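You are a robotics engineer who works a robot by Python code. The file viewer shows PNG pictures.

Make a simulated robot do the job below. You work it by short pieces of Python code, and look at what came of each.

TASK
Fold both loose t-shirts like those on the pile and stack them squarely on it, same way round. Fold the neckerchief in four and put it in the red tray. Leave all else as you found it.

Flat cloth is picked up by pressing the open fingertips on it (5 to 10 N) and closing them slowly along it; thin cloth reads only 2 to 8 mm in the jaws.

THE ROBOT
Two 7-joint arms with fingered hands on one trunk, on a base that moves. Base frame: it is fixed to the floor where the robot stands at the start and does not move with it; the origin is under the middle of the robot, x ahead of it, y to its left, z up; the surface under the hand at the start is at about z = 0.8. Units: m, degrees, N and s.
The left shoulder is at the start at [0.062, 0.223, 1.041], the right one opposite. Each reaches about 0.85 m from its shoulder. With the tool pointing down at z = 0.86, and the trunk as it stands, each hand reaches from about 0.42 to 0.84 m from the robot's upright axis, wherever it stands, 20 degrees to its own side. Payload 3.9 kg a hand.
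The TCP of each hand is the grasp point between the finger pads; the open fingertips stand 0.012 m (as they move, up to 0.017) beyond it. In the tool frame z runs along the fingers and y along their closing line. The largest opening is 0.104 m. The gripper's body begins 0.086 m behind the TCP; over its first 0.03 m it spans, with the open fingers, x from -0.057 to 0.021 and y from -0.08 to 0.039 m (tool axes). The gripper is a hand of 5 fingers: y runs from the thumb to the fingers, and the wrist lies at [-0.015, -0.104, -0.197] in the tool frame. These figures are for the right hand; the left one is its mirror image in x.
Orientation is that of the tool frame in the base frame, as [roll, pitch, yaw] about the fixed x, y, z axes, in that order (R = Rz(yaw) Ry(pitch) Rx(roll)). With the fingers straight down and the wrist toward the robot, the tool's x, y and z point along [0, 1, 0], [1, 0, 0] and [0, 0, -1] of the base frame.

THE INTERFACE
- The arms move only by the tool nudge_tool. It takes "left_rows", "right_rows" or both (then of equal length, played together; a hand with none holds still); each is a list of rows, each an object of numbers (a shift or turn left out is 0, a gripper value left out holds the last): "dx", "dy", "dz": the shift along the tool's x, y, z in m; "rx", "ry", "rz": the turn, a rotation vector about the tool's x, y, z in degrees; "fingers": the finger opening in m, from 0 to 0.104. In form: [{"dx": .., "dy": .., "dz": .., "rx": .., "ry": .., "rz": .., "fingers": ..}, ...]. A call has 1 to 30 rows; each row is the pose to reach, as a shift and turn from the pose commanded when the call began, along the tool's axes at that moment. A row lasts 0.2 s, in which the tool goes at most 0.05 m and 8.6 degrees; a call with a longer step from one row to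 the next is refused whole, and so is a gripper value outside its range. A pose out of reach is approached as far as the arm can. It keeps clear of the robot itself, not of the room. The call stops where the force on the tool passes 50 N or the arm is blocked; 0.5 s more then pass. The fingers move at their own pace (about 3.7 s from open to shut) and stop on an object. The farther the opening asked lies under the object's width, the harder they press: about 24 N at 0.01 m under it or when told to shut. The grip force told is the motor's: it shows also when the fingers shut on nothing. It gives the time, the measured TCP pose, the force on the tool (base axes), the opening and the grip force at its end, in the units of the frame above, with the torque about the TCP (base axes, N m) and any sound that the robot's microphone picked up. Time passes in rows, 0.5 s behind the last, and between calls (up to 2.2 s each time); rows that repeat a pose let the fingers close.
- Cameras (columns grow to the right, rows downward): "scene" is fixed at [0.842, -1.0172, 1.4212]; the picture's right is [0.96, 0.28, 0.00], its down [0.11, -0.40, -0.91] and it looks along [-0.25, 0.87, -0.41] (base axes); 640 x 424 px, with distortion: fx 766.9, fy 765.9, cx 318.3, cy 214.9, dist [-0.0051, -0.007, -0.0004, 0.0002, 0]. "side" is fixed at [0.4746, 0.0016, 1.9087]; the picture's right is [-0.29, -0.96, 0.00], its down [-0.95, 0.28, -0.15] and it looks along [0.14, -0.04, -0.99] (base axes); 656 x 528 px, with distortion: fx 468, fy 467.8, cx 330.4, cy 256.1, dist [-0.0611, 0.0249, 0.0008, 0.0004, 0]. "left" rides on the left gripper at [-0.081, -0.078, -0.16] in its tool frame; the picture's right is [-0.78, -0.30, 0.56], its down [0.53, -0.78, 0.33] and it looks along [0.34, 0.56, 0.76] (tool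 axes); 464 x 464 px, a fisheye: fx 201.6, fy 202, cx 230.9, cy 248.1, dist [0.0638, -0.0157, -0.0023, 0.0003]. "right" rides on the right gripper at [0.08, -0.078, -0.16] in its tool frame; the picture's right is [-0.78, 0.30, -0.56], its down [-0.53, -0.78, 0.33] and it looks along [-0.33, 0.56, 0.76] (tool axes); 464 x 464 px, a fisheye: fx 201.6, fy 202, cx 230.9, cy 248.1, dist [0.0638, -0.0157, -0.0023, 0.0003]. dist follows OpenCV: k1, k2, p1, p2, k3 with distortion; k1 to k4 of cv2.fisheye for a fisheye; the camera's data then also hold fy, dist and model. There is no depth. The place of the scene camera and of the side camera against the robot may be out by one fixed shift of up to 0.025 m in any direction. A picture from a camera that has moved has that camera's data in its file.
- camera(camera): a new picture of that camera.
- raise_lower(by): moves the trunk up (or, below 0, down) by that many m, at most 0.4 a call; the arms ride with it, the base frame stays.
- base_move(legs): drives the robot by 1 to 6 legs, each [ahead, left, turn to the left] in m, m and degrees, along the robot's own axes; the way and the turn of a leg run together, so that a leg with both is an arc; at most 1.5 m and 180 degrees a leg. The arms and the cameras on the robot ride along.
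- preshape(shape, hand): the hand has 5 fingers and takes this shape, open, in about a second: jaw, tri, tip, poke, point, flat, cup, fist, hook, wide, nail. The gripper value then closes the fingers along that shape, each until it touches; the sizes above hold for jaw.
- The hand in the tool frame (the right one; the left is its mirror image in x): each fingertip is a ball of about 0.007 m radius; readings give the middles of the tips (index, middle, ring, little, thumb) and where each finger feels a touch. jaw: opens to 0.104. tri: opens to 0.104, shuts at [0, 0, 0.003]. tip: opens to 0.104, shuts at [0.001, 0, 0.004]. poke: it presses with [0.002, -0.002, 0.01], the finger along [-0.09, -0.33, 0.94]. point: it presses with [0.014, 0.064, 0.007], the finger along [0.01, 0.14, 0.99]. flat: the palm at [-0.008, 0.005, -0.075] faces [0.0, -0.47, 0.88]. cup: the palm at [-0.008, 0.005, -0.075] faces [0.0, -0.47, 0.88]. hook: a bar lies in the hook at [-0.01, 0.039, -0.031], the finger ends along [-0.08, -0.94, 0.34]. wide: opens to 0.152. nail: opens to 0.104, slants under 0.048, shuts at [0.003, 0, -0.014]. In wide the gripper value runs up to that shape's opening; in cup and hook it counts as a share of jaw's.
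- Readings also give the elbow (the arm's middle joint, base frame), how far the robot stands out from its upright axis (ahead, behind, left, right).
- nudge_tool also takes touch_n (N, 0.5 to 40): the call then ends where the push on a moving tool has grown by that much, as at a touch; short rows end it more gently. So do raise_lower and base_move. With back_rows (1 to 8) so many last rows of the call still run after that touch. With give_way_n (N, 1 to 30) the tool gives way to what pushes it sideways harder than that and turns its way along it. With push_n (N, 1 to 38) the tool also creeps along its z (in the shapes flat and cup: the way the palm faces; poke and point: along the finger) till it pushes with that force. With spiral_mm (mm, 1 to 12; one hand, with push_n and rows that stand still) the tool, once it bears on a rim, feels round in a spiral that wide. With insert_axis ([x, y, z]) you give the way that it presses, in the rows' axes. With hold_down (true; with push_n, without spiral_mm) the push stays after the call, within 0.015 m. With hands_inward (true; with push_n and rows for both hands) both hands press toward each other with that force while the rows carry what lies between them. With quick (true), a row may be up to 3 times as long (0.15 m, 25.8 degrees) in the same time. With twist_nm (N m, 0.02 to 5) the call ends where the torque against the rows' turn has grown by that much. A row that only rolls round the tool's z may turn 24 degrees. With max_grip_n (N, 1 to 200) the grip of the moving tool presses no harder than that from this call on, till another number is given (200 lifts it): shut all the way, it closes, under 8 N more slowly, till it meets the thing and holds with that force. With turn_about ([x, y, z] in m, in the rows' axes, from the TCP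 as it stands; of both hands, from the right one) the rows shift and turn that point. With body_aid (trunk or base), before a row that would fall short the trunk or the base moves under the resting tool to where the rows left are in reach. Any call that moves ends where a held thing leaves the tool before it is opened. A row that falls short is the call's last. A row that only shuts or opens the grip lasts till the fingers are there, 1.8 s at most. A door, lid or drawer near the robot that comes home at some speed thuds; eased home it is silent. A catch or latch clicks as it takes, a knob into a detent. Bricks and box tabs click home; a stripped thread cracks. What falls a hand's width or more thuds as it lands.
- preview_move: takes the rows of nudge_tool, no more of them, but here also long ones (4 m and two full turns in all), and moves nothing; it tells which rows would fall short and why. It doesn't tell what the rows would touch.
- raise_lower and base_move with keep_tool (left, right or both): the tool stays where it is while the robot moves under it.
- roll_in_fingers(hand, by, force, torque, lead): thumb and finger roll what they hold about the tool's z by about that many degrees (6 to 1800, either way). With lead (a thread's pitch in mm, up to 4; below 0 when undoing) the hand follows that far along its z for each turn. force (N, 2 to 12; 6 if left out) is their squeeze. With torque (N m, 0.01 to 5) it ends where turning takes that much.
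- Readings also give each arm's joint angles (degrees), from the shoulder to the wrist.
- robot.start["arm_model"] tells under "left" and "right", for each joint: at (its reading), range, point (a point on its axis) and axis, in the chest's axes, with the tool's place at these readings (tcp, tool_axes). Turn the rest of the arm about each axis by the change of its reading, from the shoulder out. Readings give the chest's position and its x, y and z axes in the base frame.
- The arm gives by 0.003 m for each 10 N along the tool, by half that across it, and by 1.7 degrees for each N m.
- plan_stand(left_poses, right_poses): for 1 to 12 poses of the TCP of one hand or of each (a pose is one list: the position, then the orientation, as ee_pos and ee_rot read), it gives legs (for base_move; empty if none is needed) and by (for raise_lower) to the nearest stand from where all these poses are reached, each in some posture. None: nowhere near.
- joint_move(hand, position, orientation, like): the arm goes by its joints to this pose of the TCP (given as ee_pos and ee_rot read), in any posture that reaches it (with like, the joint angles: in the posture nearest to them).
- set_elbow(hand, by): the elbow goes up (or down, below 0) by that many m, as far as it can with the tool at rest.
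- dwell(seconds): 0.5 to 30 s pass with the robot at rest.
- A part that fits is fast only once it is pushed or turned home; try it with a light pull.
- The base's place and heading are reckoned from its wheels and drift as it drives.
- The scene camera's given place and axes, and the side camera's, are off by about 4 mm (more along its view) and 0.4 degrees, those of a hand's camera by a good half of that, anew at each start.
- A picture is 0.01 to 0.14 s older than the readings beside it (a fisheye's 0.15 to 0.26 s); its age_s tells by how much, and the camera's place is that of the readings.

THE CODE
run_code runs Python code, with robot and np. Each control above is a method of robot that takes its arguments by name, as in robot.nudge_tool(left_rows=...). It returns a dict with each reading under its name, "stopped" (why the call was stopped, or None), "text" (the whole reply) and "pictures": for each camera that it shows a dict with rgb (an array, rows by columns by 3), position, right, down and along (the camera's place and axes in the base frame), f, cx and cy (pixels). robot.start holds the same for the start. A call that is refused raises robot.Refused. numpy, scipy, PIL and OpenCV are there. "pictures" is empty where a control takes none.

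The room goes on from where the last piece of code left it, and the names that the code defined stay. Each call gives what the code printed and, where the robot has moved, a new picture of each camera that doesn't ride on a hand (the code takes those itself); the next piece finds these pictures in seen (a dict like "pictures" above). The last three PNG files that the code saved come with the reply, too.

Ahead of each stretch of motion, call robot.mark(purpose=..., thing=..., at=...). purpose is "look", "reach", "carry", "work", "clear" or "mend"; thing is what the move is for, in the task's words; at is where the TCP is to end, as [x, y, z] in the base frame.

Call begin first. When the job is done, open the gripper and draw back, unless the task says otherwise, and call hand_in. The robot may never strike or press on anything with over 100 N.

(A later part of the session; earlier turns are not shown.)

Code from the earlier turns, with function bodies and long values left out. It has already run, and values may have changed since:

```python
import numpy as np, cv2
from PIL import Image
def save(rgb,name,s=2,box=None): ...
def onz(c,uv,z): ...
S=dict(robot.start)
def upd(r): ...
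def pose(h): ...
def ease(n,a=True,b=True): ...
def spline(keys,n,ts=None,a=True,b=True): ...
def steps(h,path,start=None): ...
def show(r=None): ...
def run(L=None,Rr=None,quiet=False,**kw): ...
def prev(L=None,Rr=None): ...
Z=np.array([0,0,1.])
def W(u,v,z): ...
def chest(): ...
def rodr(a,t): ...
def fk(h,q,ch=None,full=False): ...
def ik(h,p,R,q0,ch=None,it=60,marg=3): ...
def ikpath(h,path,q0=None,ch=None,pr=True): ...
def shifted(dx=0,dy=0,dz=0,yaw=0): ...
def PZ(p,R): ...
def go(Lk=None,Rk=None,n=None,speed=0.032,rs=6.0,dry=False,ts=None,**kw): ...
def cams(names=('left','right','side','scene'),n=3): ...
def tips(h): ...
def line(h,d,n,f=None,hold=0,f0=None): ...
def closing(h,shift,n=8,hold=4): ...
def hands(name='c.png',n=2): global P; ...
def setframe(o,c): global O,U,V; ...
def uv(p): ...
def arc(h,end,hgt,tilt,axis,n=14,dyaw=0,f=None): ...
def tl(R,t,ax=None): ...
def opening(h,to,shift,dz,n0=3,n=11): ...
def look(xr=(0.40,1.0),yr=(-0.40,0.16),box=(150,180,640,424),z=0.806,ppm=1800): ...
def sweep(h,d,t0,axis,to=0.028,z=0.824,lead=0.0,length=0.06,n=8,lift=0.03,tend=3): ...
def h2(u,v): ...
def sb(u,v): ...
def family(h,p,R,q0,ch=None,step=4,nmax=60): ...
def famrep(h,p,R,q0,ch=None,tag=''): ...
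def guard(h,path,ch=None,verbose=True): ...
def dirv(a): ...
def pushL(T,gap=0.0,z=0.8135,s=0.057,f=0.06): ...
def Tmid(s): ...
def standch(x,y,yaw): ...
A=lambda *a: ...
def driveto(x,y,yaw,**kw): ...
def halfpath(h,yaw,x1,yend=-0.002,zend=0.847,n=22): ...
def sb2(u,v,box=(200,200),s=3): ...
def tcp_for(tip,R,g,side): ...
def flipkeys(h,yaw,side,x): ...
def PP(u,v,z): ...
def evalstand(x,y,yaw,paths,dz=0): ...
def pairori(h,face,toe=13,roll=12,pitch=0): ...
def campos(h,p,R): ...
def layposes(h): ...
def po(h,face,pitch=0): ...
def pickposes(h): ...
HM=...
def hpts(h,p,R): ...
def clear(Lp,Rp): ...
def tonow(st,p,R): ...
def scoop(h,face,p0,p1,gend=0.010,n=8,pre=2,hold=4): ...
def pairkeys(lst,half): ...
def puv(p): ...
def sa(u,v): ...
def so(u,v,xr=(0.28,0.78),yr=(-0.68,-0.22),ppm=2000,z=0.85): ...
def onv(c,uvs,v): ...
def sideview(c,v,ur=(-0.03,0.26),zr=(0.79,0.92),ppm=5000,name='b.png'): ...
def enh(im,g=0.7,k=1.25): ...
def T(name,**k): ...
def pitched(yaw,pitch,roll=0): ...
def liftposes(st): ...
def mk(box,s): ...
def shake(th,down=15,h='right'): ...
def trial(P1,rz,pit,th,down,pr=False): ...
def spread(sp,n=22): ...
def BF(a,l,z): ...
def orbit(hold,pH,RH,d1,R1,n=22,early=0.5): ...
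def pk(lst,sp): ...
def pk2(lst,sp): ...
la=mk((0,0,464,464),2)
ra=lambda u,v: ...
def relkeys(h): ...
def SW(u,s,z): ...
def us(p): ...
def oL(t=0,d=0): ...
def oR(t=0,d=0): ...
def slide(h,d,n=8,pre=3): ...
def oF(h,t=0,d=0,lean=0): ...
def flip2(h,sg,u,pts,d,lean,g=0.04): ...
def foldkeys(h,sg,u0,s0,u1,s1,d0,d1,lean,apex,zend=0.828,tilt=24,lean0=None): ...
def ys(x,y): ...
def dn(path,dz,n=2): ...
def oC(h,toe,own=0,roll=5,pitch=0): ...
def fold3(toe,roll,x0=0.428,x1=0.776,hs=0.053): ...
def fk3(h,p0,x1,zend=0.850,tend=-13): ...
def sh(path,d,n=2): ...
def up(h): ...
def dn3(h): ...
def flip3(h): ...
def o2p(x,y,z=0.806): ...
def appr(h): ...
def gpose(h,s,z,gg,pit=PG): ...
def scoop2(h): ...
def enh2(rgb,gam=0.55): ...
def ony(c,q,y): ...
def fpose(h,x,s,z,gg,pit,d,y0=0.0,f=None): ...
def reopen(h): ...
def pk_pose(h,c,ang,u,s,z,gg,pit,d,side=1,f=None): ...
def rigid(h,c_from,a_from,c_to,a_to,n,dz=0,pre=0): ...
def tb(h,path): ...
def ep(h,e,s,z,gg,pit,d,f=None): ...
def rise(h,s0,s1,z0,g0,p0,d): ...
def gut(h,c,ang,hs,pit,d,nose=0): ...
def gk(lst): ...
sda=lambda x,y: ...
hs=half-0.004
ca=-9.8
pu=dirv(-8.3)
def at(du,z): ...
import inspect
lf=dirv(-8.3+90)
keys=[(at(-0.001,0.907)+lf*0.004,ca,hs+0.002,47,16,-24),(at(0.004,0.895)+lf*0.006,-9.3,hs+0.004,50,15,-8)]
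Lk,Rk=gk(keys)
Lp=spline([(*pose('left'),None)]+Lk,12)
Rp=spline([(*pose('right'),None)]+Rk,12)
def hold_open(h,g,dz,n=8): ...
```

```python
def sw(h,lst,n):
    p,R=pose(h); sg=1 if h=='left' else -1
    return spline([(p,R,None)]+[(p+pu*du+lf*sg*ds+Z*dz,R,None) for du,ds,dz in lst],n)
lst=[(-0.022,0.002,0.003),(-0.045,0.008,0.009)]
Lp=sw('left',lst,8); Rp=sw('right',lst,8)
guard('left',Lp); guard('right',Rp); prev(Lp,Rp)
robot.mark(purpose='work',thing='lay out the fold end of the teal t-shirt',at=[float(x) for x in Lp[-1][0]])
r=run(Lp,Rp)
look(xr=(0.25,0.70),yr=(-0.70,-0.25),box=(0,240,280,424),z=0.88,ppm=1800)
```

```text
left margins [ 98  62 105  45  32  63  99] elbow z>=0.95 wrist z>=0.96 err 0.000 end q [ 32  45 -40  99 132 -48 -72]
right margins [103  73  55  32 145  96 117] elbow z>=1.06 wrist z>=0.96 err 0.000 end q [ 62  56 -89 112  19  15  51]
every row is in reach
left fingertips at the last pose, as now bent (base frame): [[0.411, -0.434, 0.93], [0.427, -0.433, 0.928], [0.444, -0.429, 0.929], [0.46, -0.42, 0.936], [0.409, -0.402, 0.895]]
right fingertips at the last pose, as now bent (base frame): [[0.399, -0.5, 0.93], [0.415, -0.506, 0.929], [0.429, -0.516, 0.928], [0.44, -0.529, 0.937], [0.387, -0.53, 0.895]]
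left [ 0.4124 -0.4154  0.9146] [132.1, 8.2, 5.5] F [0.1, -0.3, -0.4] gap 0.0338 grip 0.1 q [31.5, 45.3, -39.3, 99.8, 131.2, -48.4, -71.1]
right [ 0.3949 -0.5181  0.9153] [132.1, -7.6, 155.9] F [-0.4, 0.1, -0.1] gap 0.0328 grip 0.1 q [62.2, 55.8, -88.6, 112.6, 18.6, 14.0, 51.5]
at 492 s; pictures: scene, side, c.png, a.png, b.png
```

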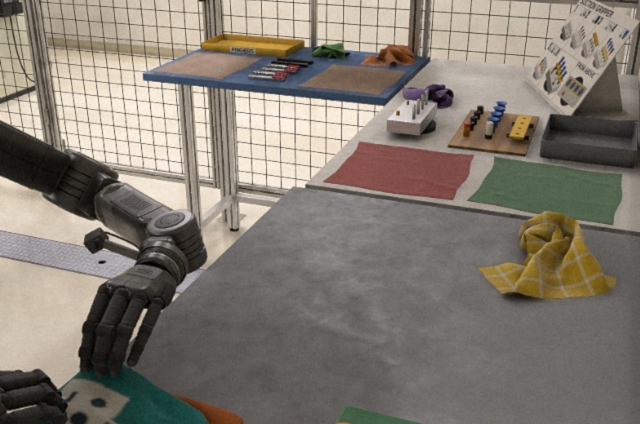

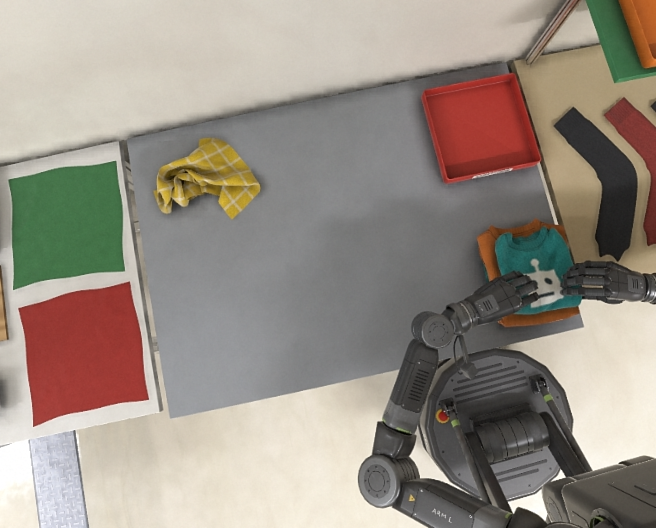

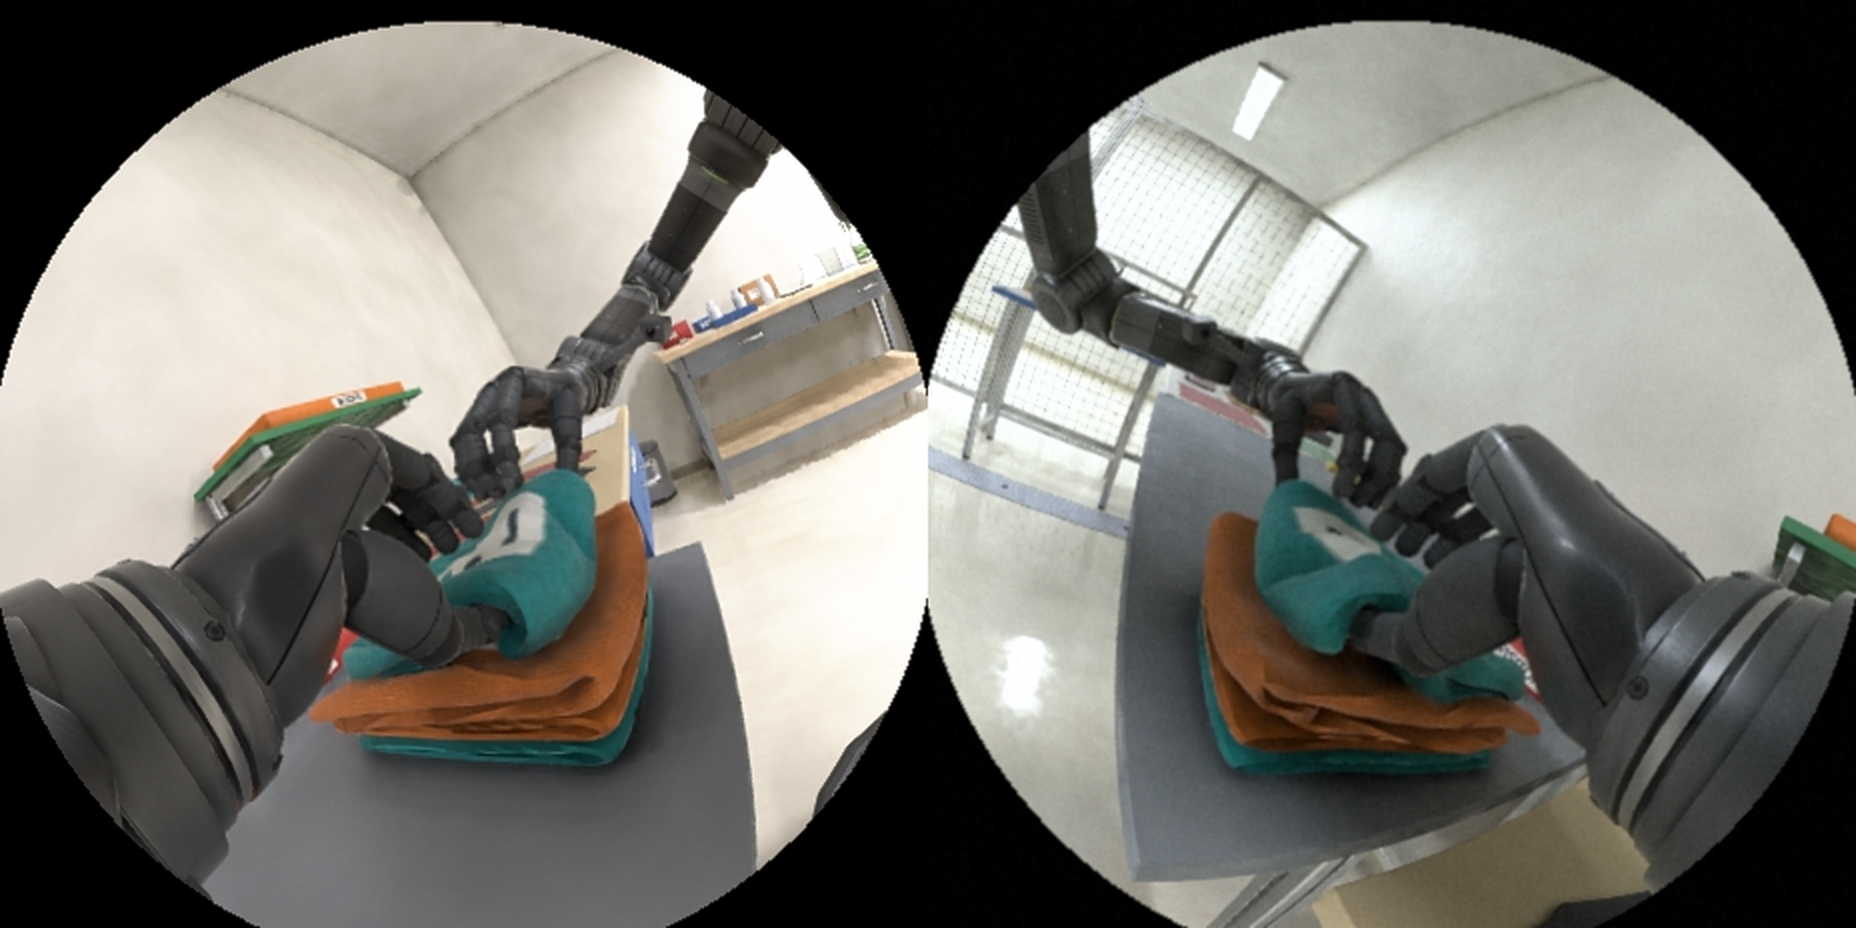

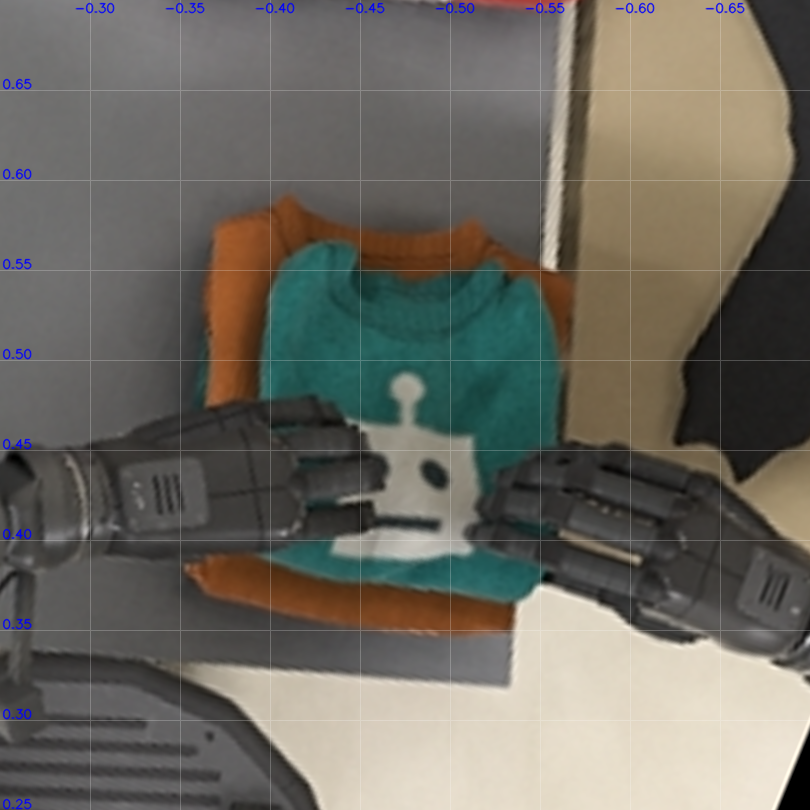

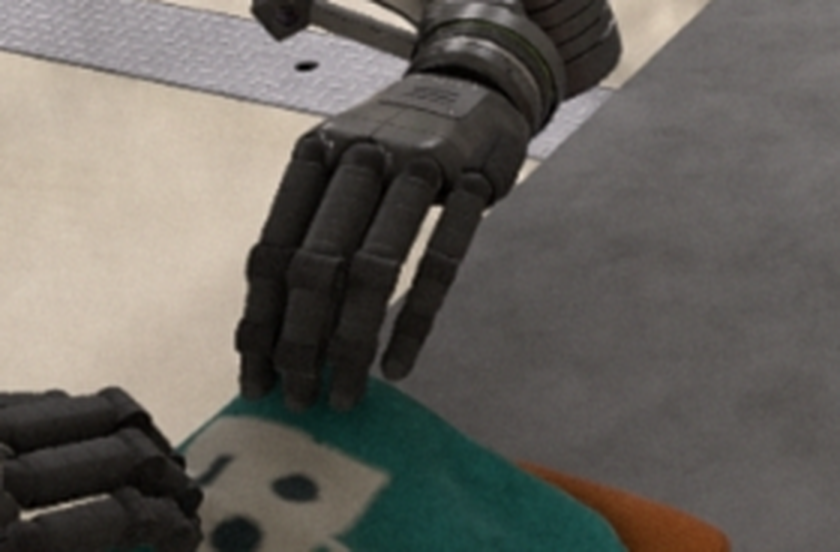

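```python
lst=[(-0.003,0.0,0.013),(-0.018,0.001,0.018),(-0.032,0.004,0.013)]
Lp=sw('left',lst,9); Rp=sw('right',lst,9)
guard('left',Lp); guard('right',Rp); prev(Lp,Rp)
robot.mark(purpose='work',thing='lay out the fold end of the teal t-shirt',at=[float(x) for x in Lp[-1][0]])
r=run(Lp,Rp)
look(xr=(0.25,0.70),yr=(-0.70,-0.25),box=(0,240,280,424),z=0.88,ppm=1800)
```

```text
left margins [ 94  68 108  37  32  66 101] elbow z>=0.96 wrist z>=0.97 err 0.000 end q [ 28  50 -38 107 132 -46 -70]
right margins [106  79  58  24 145 101 119] elbow z>=1.06 wrist z>=0.97 err 0.000 end q [ 59  59 -86 120  19  11  50]
every row is in reach
left fingertips at the last pose, as now bent (base frame): [[0.379, -0.426, 0.943], [0.396, -0.424, 0.941], [0.413, -0.42, 0.942], [0.428, -0.411, 0.949], [0.377, -0.394, 0.908]]
right fingertips at the last pose, as now bent (base frame): [[0.367, -0.499, 0.943], [0.383, -0.505, 0.942], [0.397, -0.516, 0.941], [0.408, -0.528, 0.95], [0.355, -0.529, 0.908]]
left [ 0.3815 -0.4071  0.9273] [132.1, 8.2, 5.5] F [0.1, -0.1, -0.1] gap 0.0338 grip 0.0 q [27.8, 50.3, -37.9, 107.4, 132.5, -45.3, -70.2]
right [ 0.3636 -0.5172  0.9283] [132.1, -7.6, 155.9] F [-0.2, 0.0, 0.2] gap 0.0328 grip 0.0 q [59.0, 59.4, -85.8, 119.9, 19.0, 10.4, 49.7]
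at 495 s; pictures: scene, side, c.png, a.png, b.png
```

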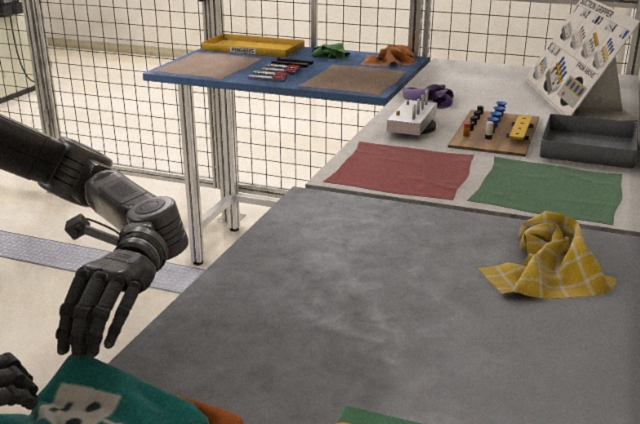

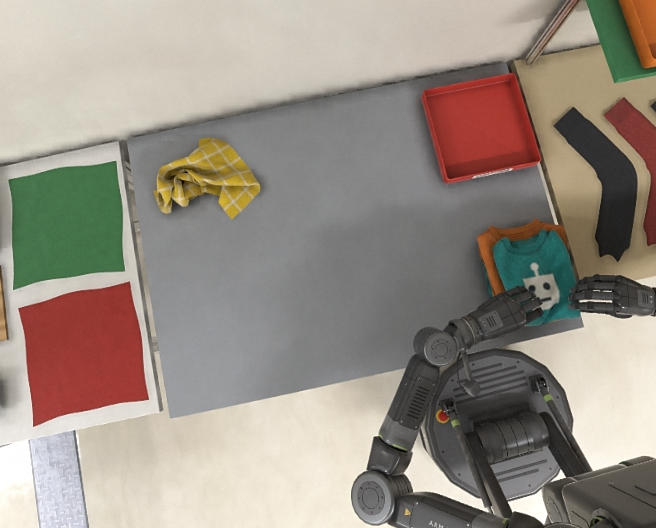

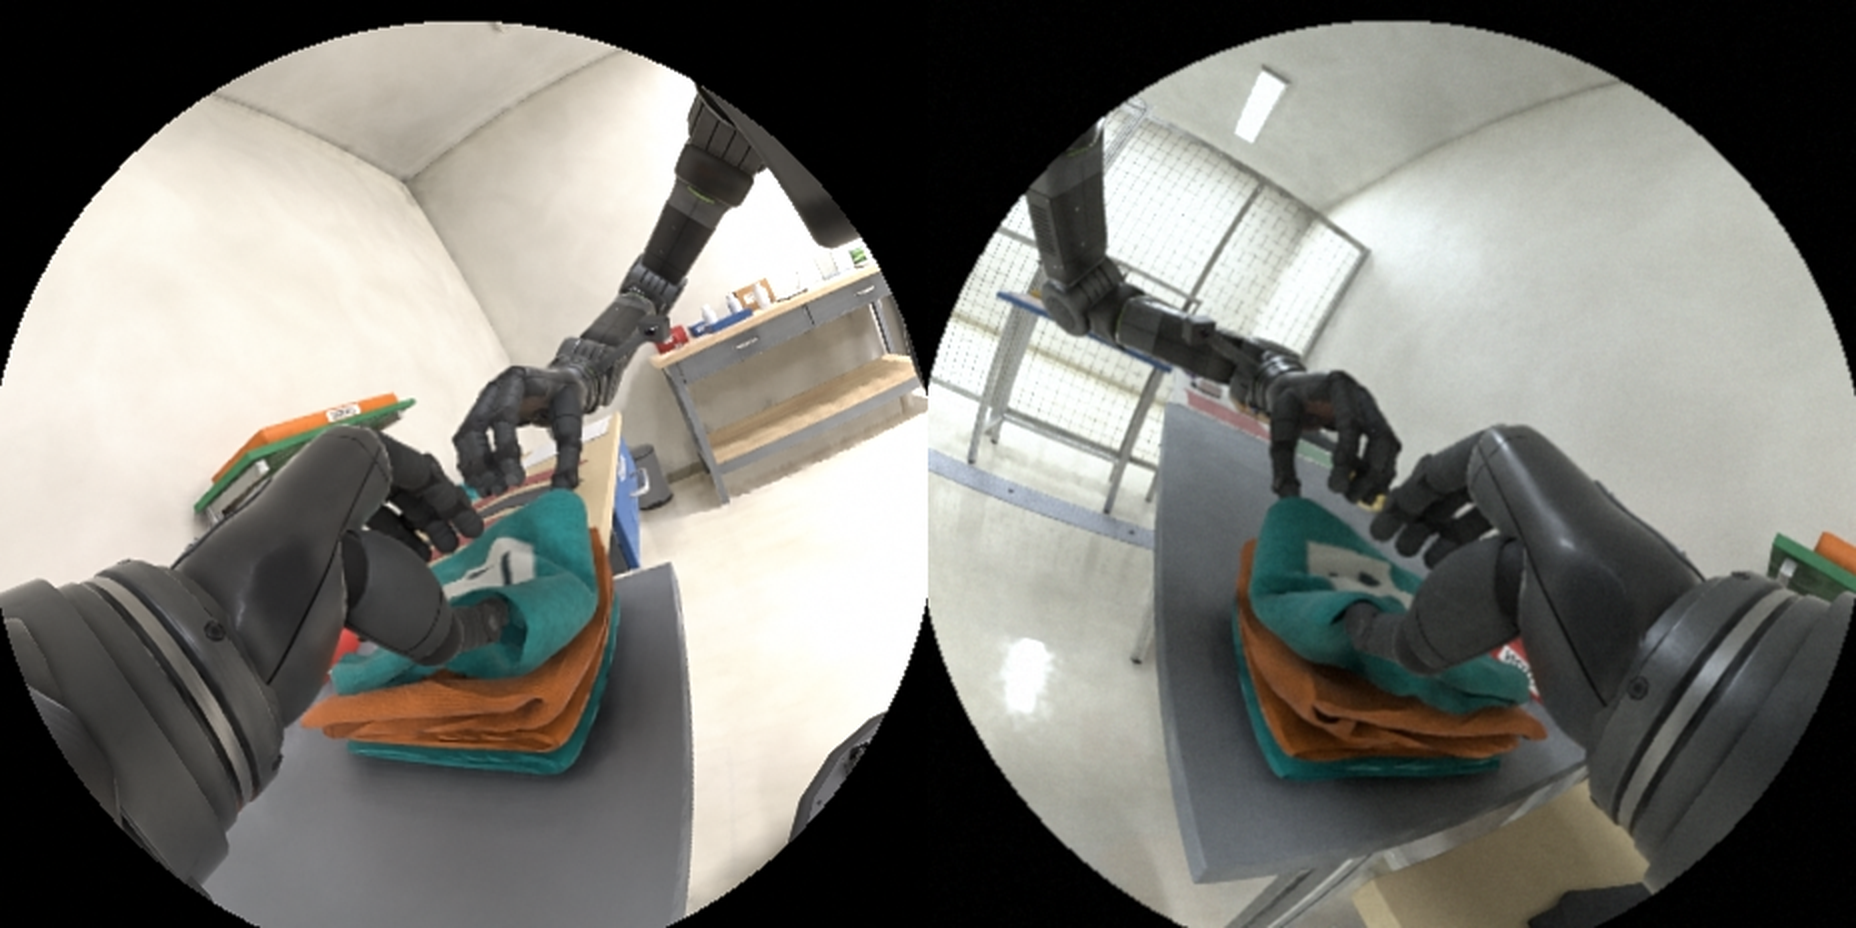

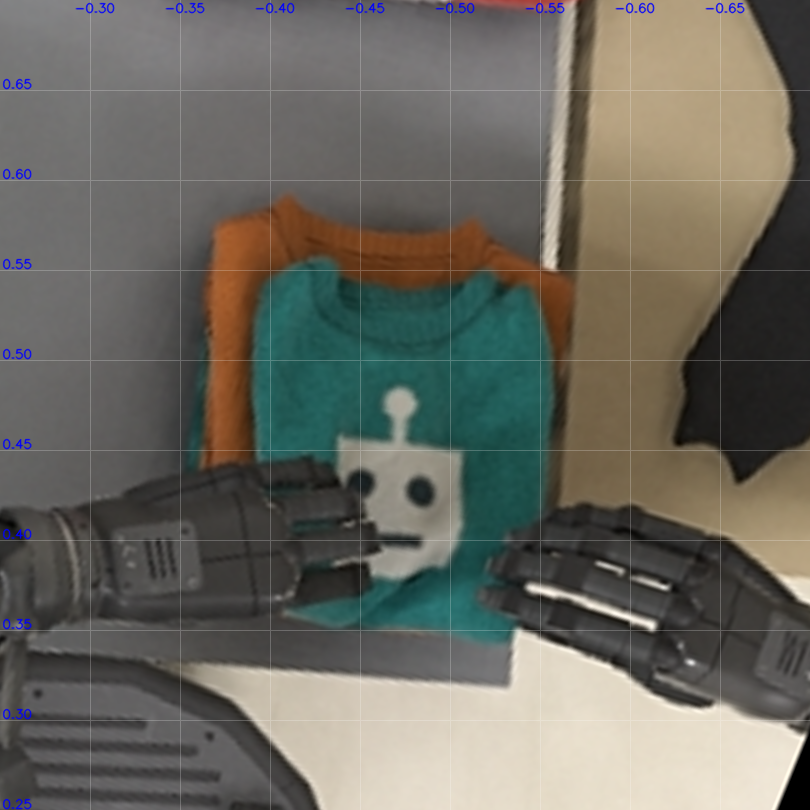

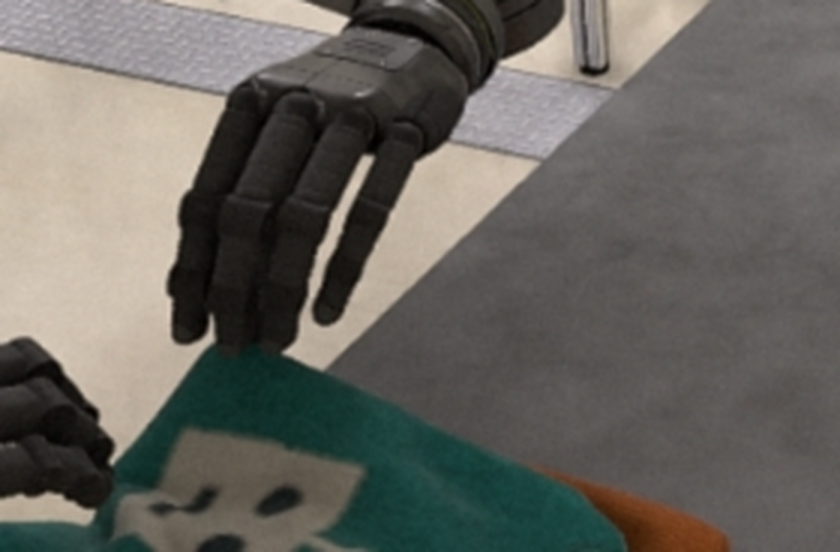

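```python
P=cams(n=6)
a=Image.fromarray(enh(P['left']['rgb'][230:400,140:330]) if False else P['left']['rgb'][230:400,140:330]).resize((950,850),Image.BICUBIC)
b=Image.fromarray(P['right']['rgb'][230:400,135:325]).resize((950,850),Image.BICUBIC)
im=np.hstack([np.array(a),np.array(b)]).astype(float)/255
Image.fromarray((np.clip(im*1.25,0,1)**0.7*255).astype(np.uint8)).save('z.png')
print(tips('left')[4],tips('right')[4])
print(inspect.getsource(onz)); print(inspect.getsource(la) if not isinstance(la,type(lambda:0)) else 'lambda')
```

```text
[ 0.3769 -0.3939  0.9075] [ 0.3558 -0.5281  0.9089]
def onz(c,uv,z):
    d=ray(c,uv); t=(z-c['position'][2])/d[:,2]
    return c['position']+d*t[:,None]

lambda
at 495 s; pictures: z.png
```

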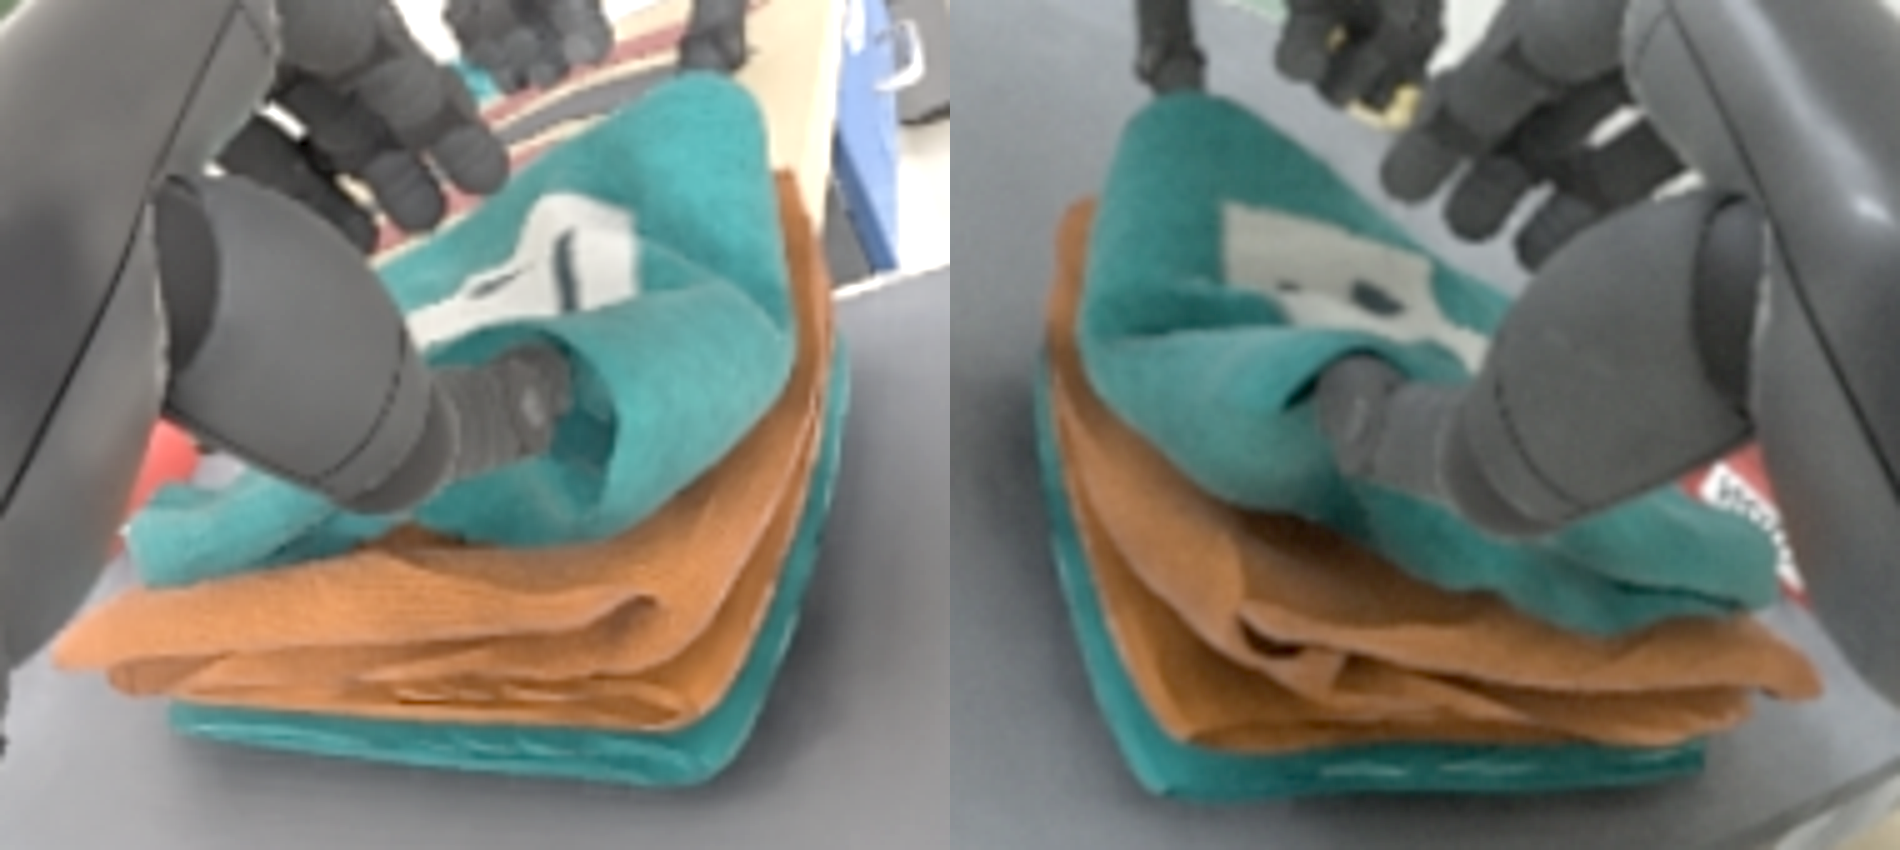

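```python
lst=[(0.006,0.012,-0.008),(0.010,0.035,-0.009),(0.014,0.06,0.004),(0.025,0.075,0.03)]
Lp=sw('left',lst,11); Rp=sw('right',lst,11)
guard('left',Lp); guard('right',Rp); prev(Lp,Rp)
robot.mark(purpose='clear',thing='teal t-shirt on the pile',at=[float(x) for x in Lp[-1][0]])
r=run(Lp,Rp)
look(xr=(0.25,0.70),yr=(-0.70,-0.25),box=(0,240,280,424),z=0.88,ppm=1800)
```

```text
left margins [ 93  73 109  38  24  58  97] elbow z>=0.96 wrist z>=0.97 err 0.000 end q [ 31  54 -32  98 140 -57 -72]
right margins [ 98  77  52  25 145  91 109] elbow z>=1.06 wrist z>=0.97 err 0.000 end q [ 72  70 -95 116  13  24  63]
every row is in reach
left fingertips at the last pose, as now bent (base frame): [[0.415, -0.355, 0.973], [0.431, -0.353, 0.971], [0.448, -0.349, 0.972], [0.464, -0.34, 0.979], [0.413, -0.323, 0.938]]
right fingertips at the last pose, as now bent (base frame): [[0.381, -0.577, 0.973], [0.396, -0.583, 0.971], [0.41, -0.594, 0.971], [0.421, -0.606, 0.979], [0.369, -0.607, 0.938]]
left [ 0.4167 -0.3366  0.958 ] [132.1, 7.8, 5.6] F [0.0, -0.3, -0.3] gap 0.0338 grip 0.1 q [30.5, 54.6, -31.4, 99.3, 139.6, -56.9, -71.9]
right [ 0.3768 -0.5952  0.9582] [132.1, -7.6, 155.8] F [-0.3, 0.1, -0.4] gap 0.0325 grip 0.1 q [71.7, 70.2, -94.0, 116.8, 12.3, 23.7, 63.3]
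at 498 s; pictures: scene, side, c.png, a.png, b.png
```

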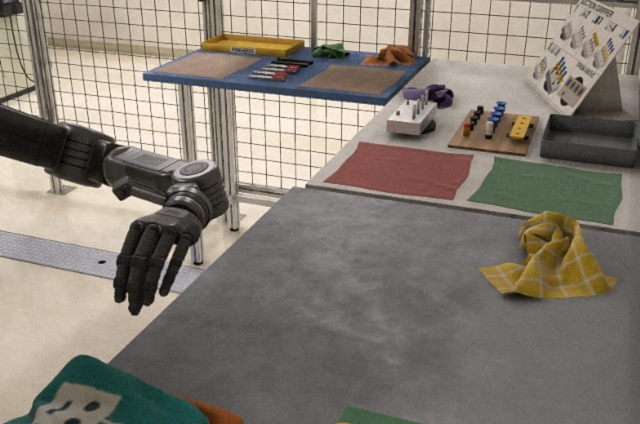

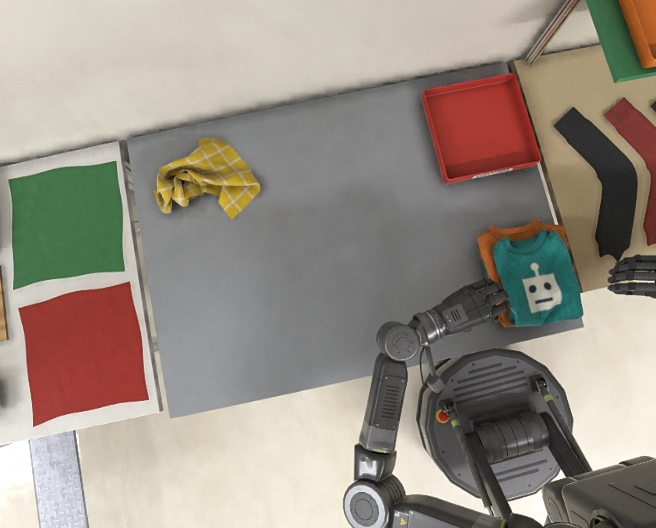

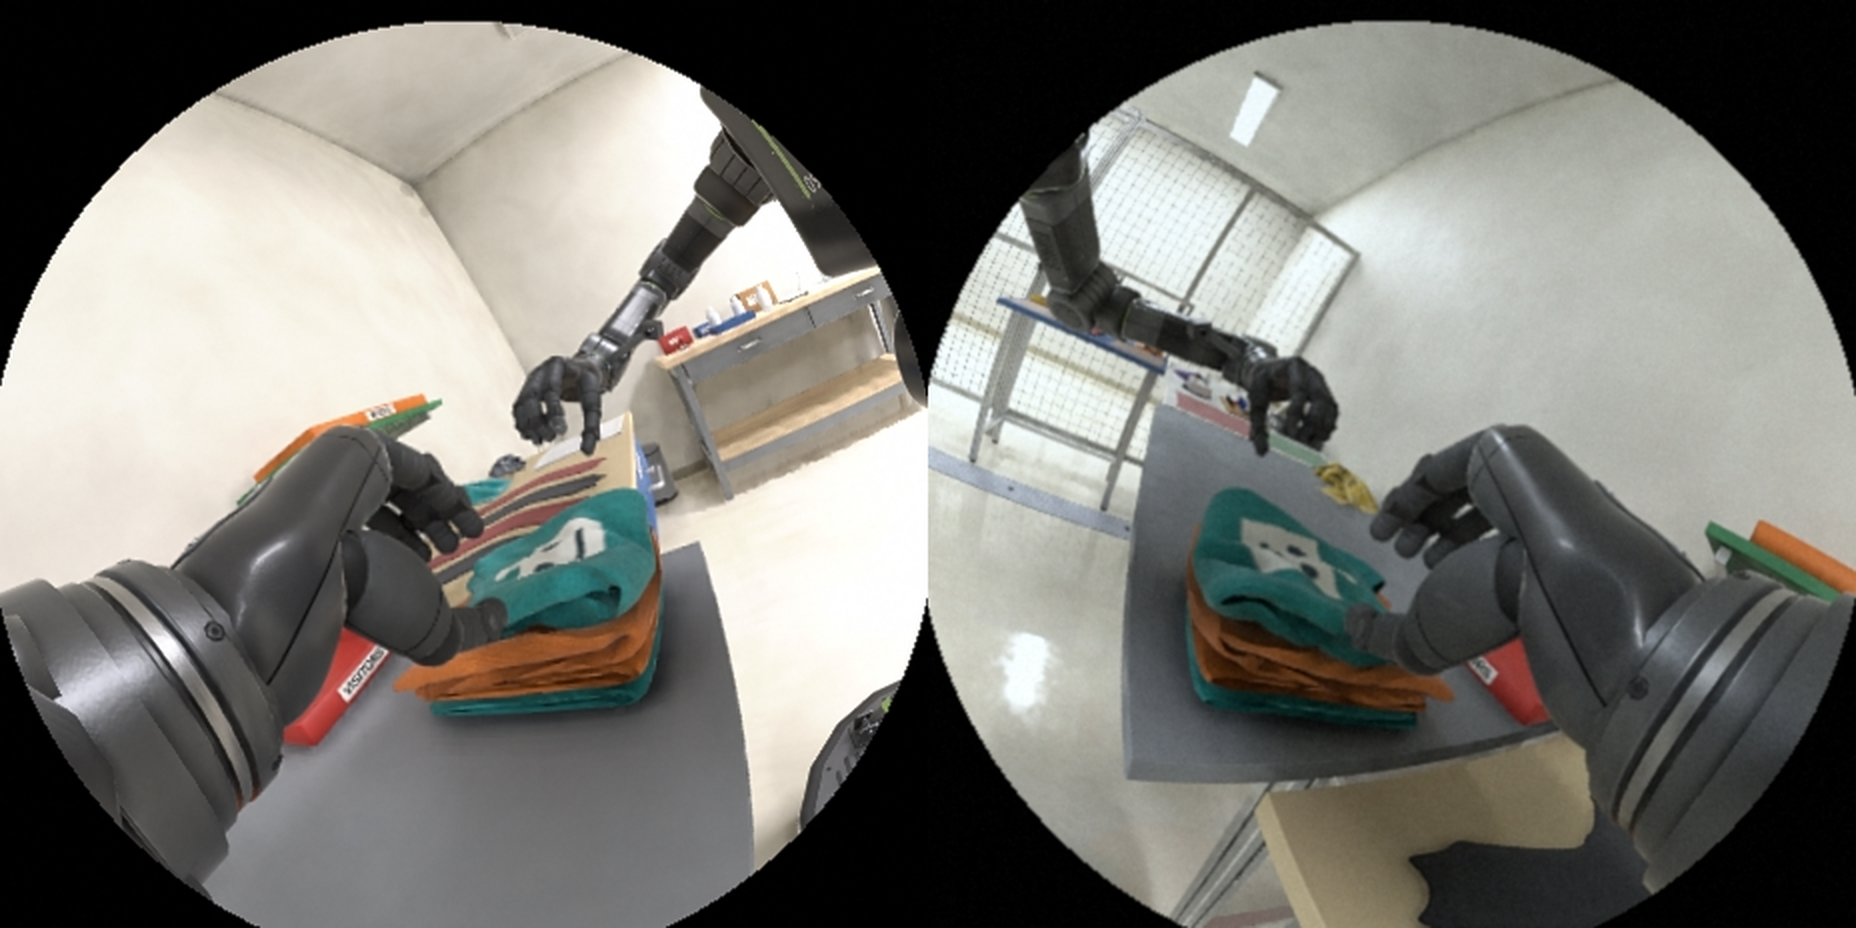

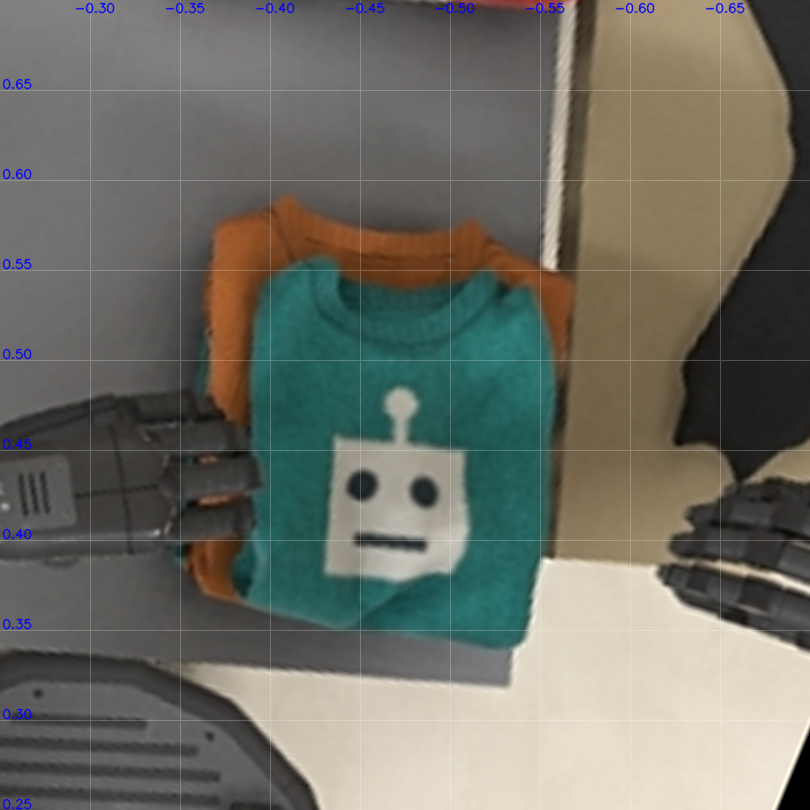

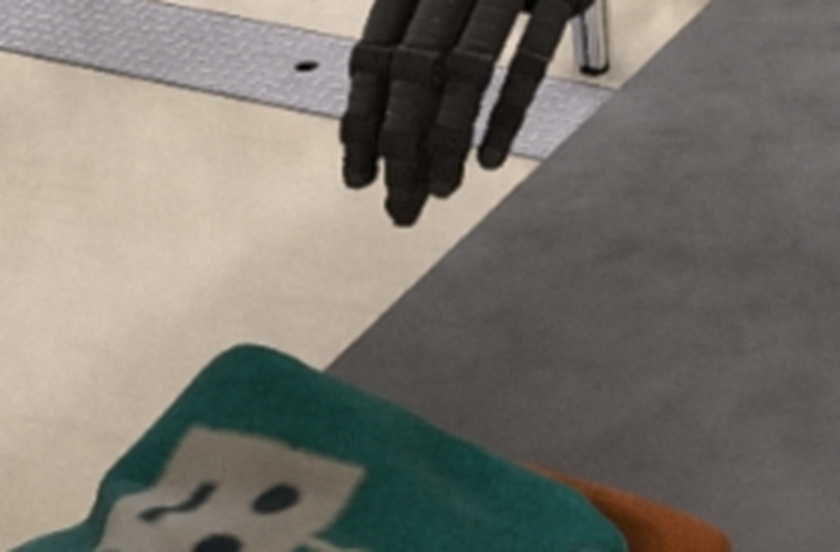

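```python
P=cams(n=8)
a=Image.fromarray(P['left']['rgb'][225:375,185:345]).resize((960,900),Image.BICUBIC)
b=Image.fromarray(P['right']['rgb'][225:375,115:275]).resize((960,900),Image.BICUBIC)
im=np.hstack([np.array(a),np.array(b)]).astype(float)/255
Image.fromarray((np.clip(im*1.3,0,1)**0.7*255).astype(np.uint8)).save('z.png')
save(P['side']['rgb'],'y.png',7,(465,210,595,340))
```

```text
at 498 s; pictures: z.png, y.png
```

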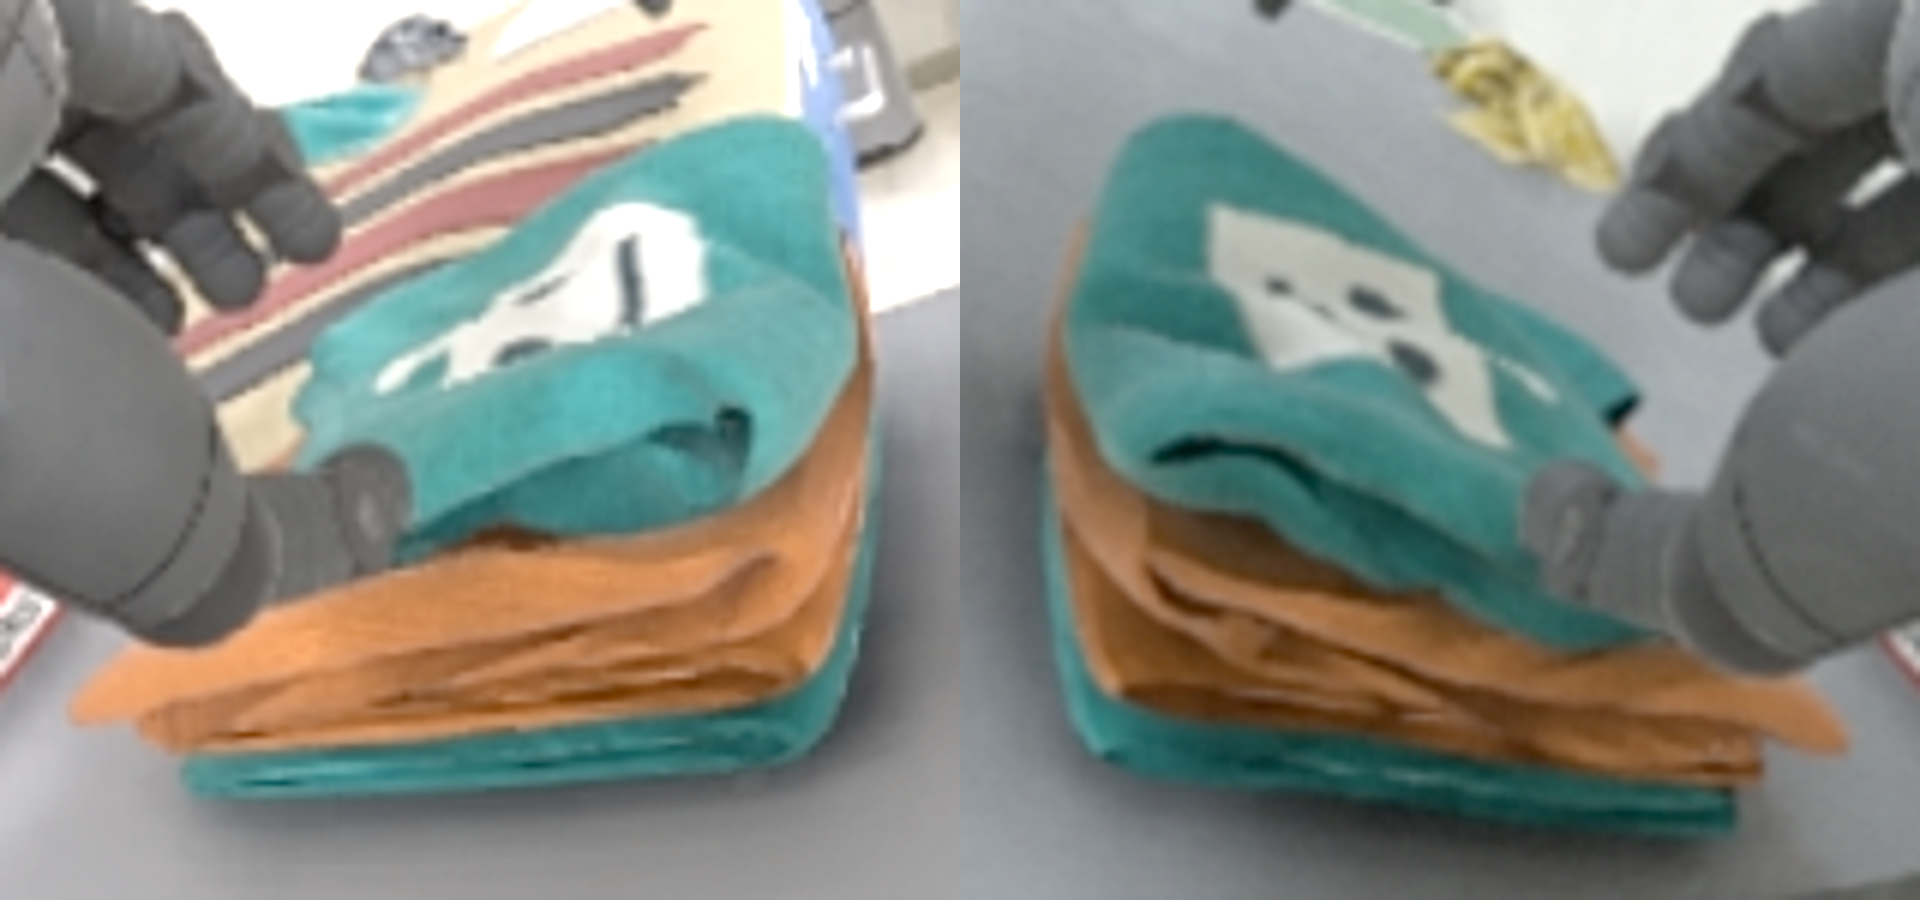

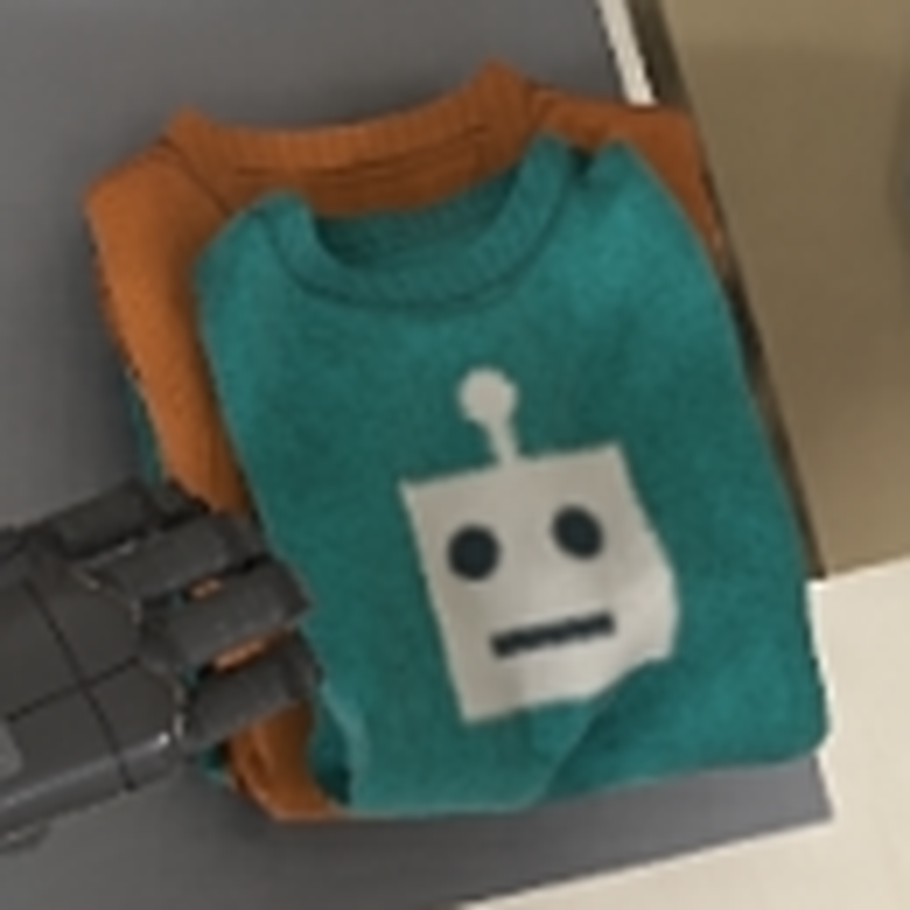

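```python
la0,ra0,sda0=la,ra,sda
la=lambda u,v:(185+(u+0.5)/6-0.5,225+(v+0.5)/6-0.5)
ra=lambda u,v:(115+(u-960+0.5)/6-0.5,225+(v+0.5)/6-0.5)
sda=lambda u,v:(465+(u+0.5)/7-0.5,210+(v+0.5)/7-0.5)
T('Leye',l=(520,352),r=(1373,300)); T('Reye',l=(545,290),r=(1413,363)); T('ant',l=(395,378),r=(1535,385))
T('mouthL',l=(632,320),r=(1275,288))
T('Leye',l=(520,352),r=(1373,300),sd=(473,552)); T('Reye',l=(545,290),r=(1413,363),sd=(578,531)); T('ant',l=(395,378),r=(1535,385),sd=(487,396))
for nm,uv,z in [('Leye',(473,552),0.885),('Reye',(578,531),0.885),('ant',(487,396),0.88),('tcolL',(285,190),0.875),('tcolR',(545,135),0.875),('tshL',(195,265),0.875),('tshR',(630,145),0.875),('tnearL',(350,810),0.915),('tnearR',(825,745),0.915),('ocolL',(183,105),0.85),('ocolR',(492,60),0.85),('oshL',(85,200),0.85),('oshR',(690,110),0.85),('onearL',(275,820),0.88)]:
    print(nm,np.round(onz(P['side'],[sda(*uv)],z)[0],3))
print('bottom teal corners L near/far',np.round(onz(P['left'],[la(790,765),la(190,800)],0.801),3))
print('bottom teal corners R near/far',np.round(onz(P['right'],[ra(1110,775),ra(1733,832)],0.801),3))
T('R loop top',l=(770,115),r=(1215,375)); T('L loop top',l=(680,350),r=(1195,115))
```

```text
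Leye [ 0.423 -0.455  0.895] [array([0.9, 0.4]), array([ 0.8, -0.4])]
Reye [ 0.419 -0.489  0.896] [array([0.6, 0.3]), array([ 0.6, -0.3])]
ant [ 0.47  -0.479  0.891] [array([0.4, 0.2]), array([ 0.4, -0.2])]
mouthL [ 0.392 -0.456  0.892] [array([0.9, 0.3]), array([ 0.9, -0.3])]
Leye [ 0.426 -0.449  0.893] [array([-1.3,  3.7]), array([ 1.1, -1. ]), array([2.4, 1.7])]
Reye [ 0.423 -0.483  0.894] [array([-1.4,  3.3]), array([ 0.8, -1.1]), array([2.4, 1.6])]
ant [ 0.473 -0.474  0.889] [array([-1.4,  3. ]), array([-0.2, -0.9]), array([2.7, 0.8])]
Leye [ 0.431 -0.449  0.885]
Reye [ 0.427 -0.483  0.885]
ant [ 0.476 -0.473  0.88 ]
tcolL [ 0.558 -0.435  0.875]
tcolR [ 0.55  -0.523  0.875]
tshL [ 0.543 -0.399  0.875]
tshR [ 0.539 -0.549  0.875]
tnearL [ 0.37  -0.373  0.915]
tnearR [ 0.346 -0.52   0.915]
ocolL [ 0.596 -0.422  0.85 ]
ocolR [ 0.581 -0.527  0.85 ]
oshL [ 0.575 -0.38   0.85 ]
oshR [ 0.546 -0.586  0.85 ]
onearL [ 0.37  -0.362  0.88 ]
bottom teal corners L near/far [[ 0.386 -0.385  0.801]
 [ 0.576 -0.417  0.801]]
bottom teal corners R near/far [[ 0.354 -0.543  0.801]
 [ 0.538 -0.58   0.801]]
R loop top [ 0.344 -0.531  0.905] [array([-0.2, -0. ]), array([-0.2,  0.1])]
L loop top [ 0.374 -0.396  0.91 ] [array([-0.7, -0.2]), array([-0.5,  0.1])]
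at 498 s; pictures: none, as the robot has not moved
```

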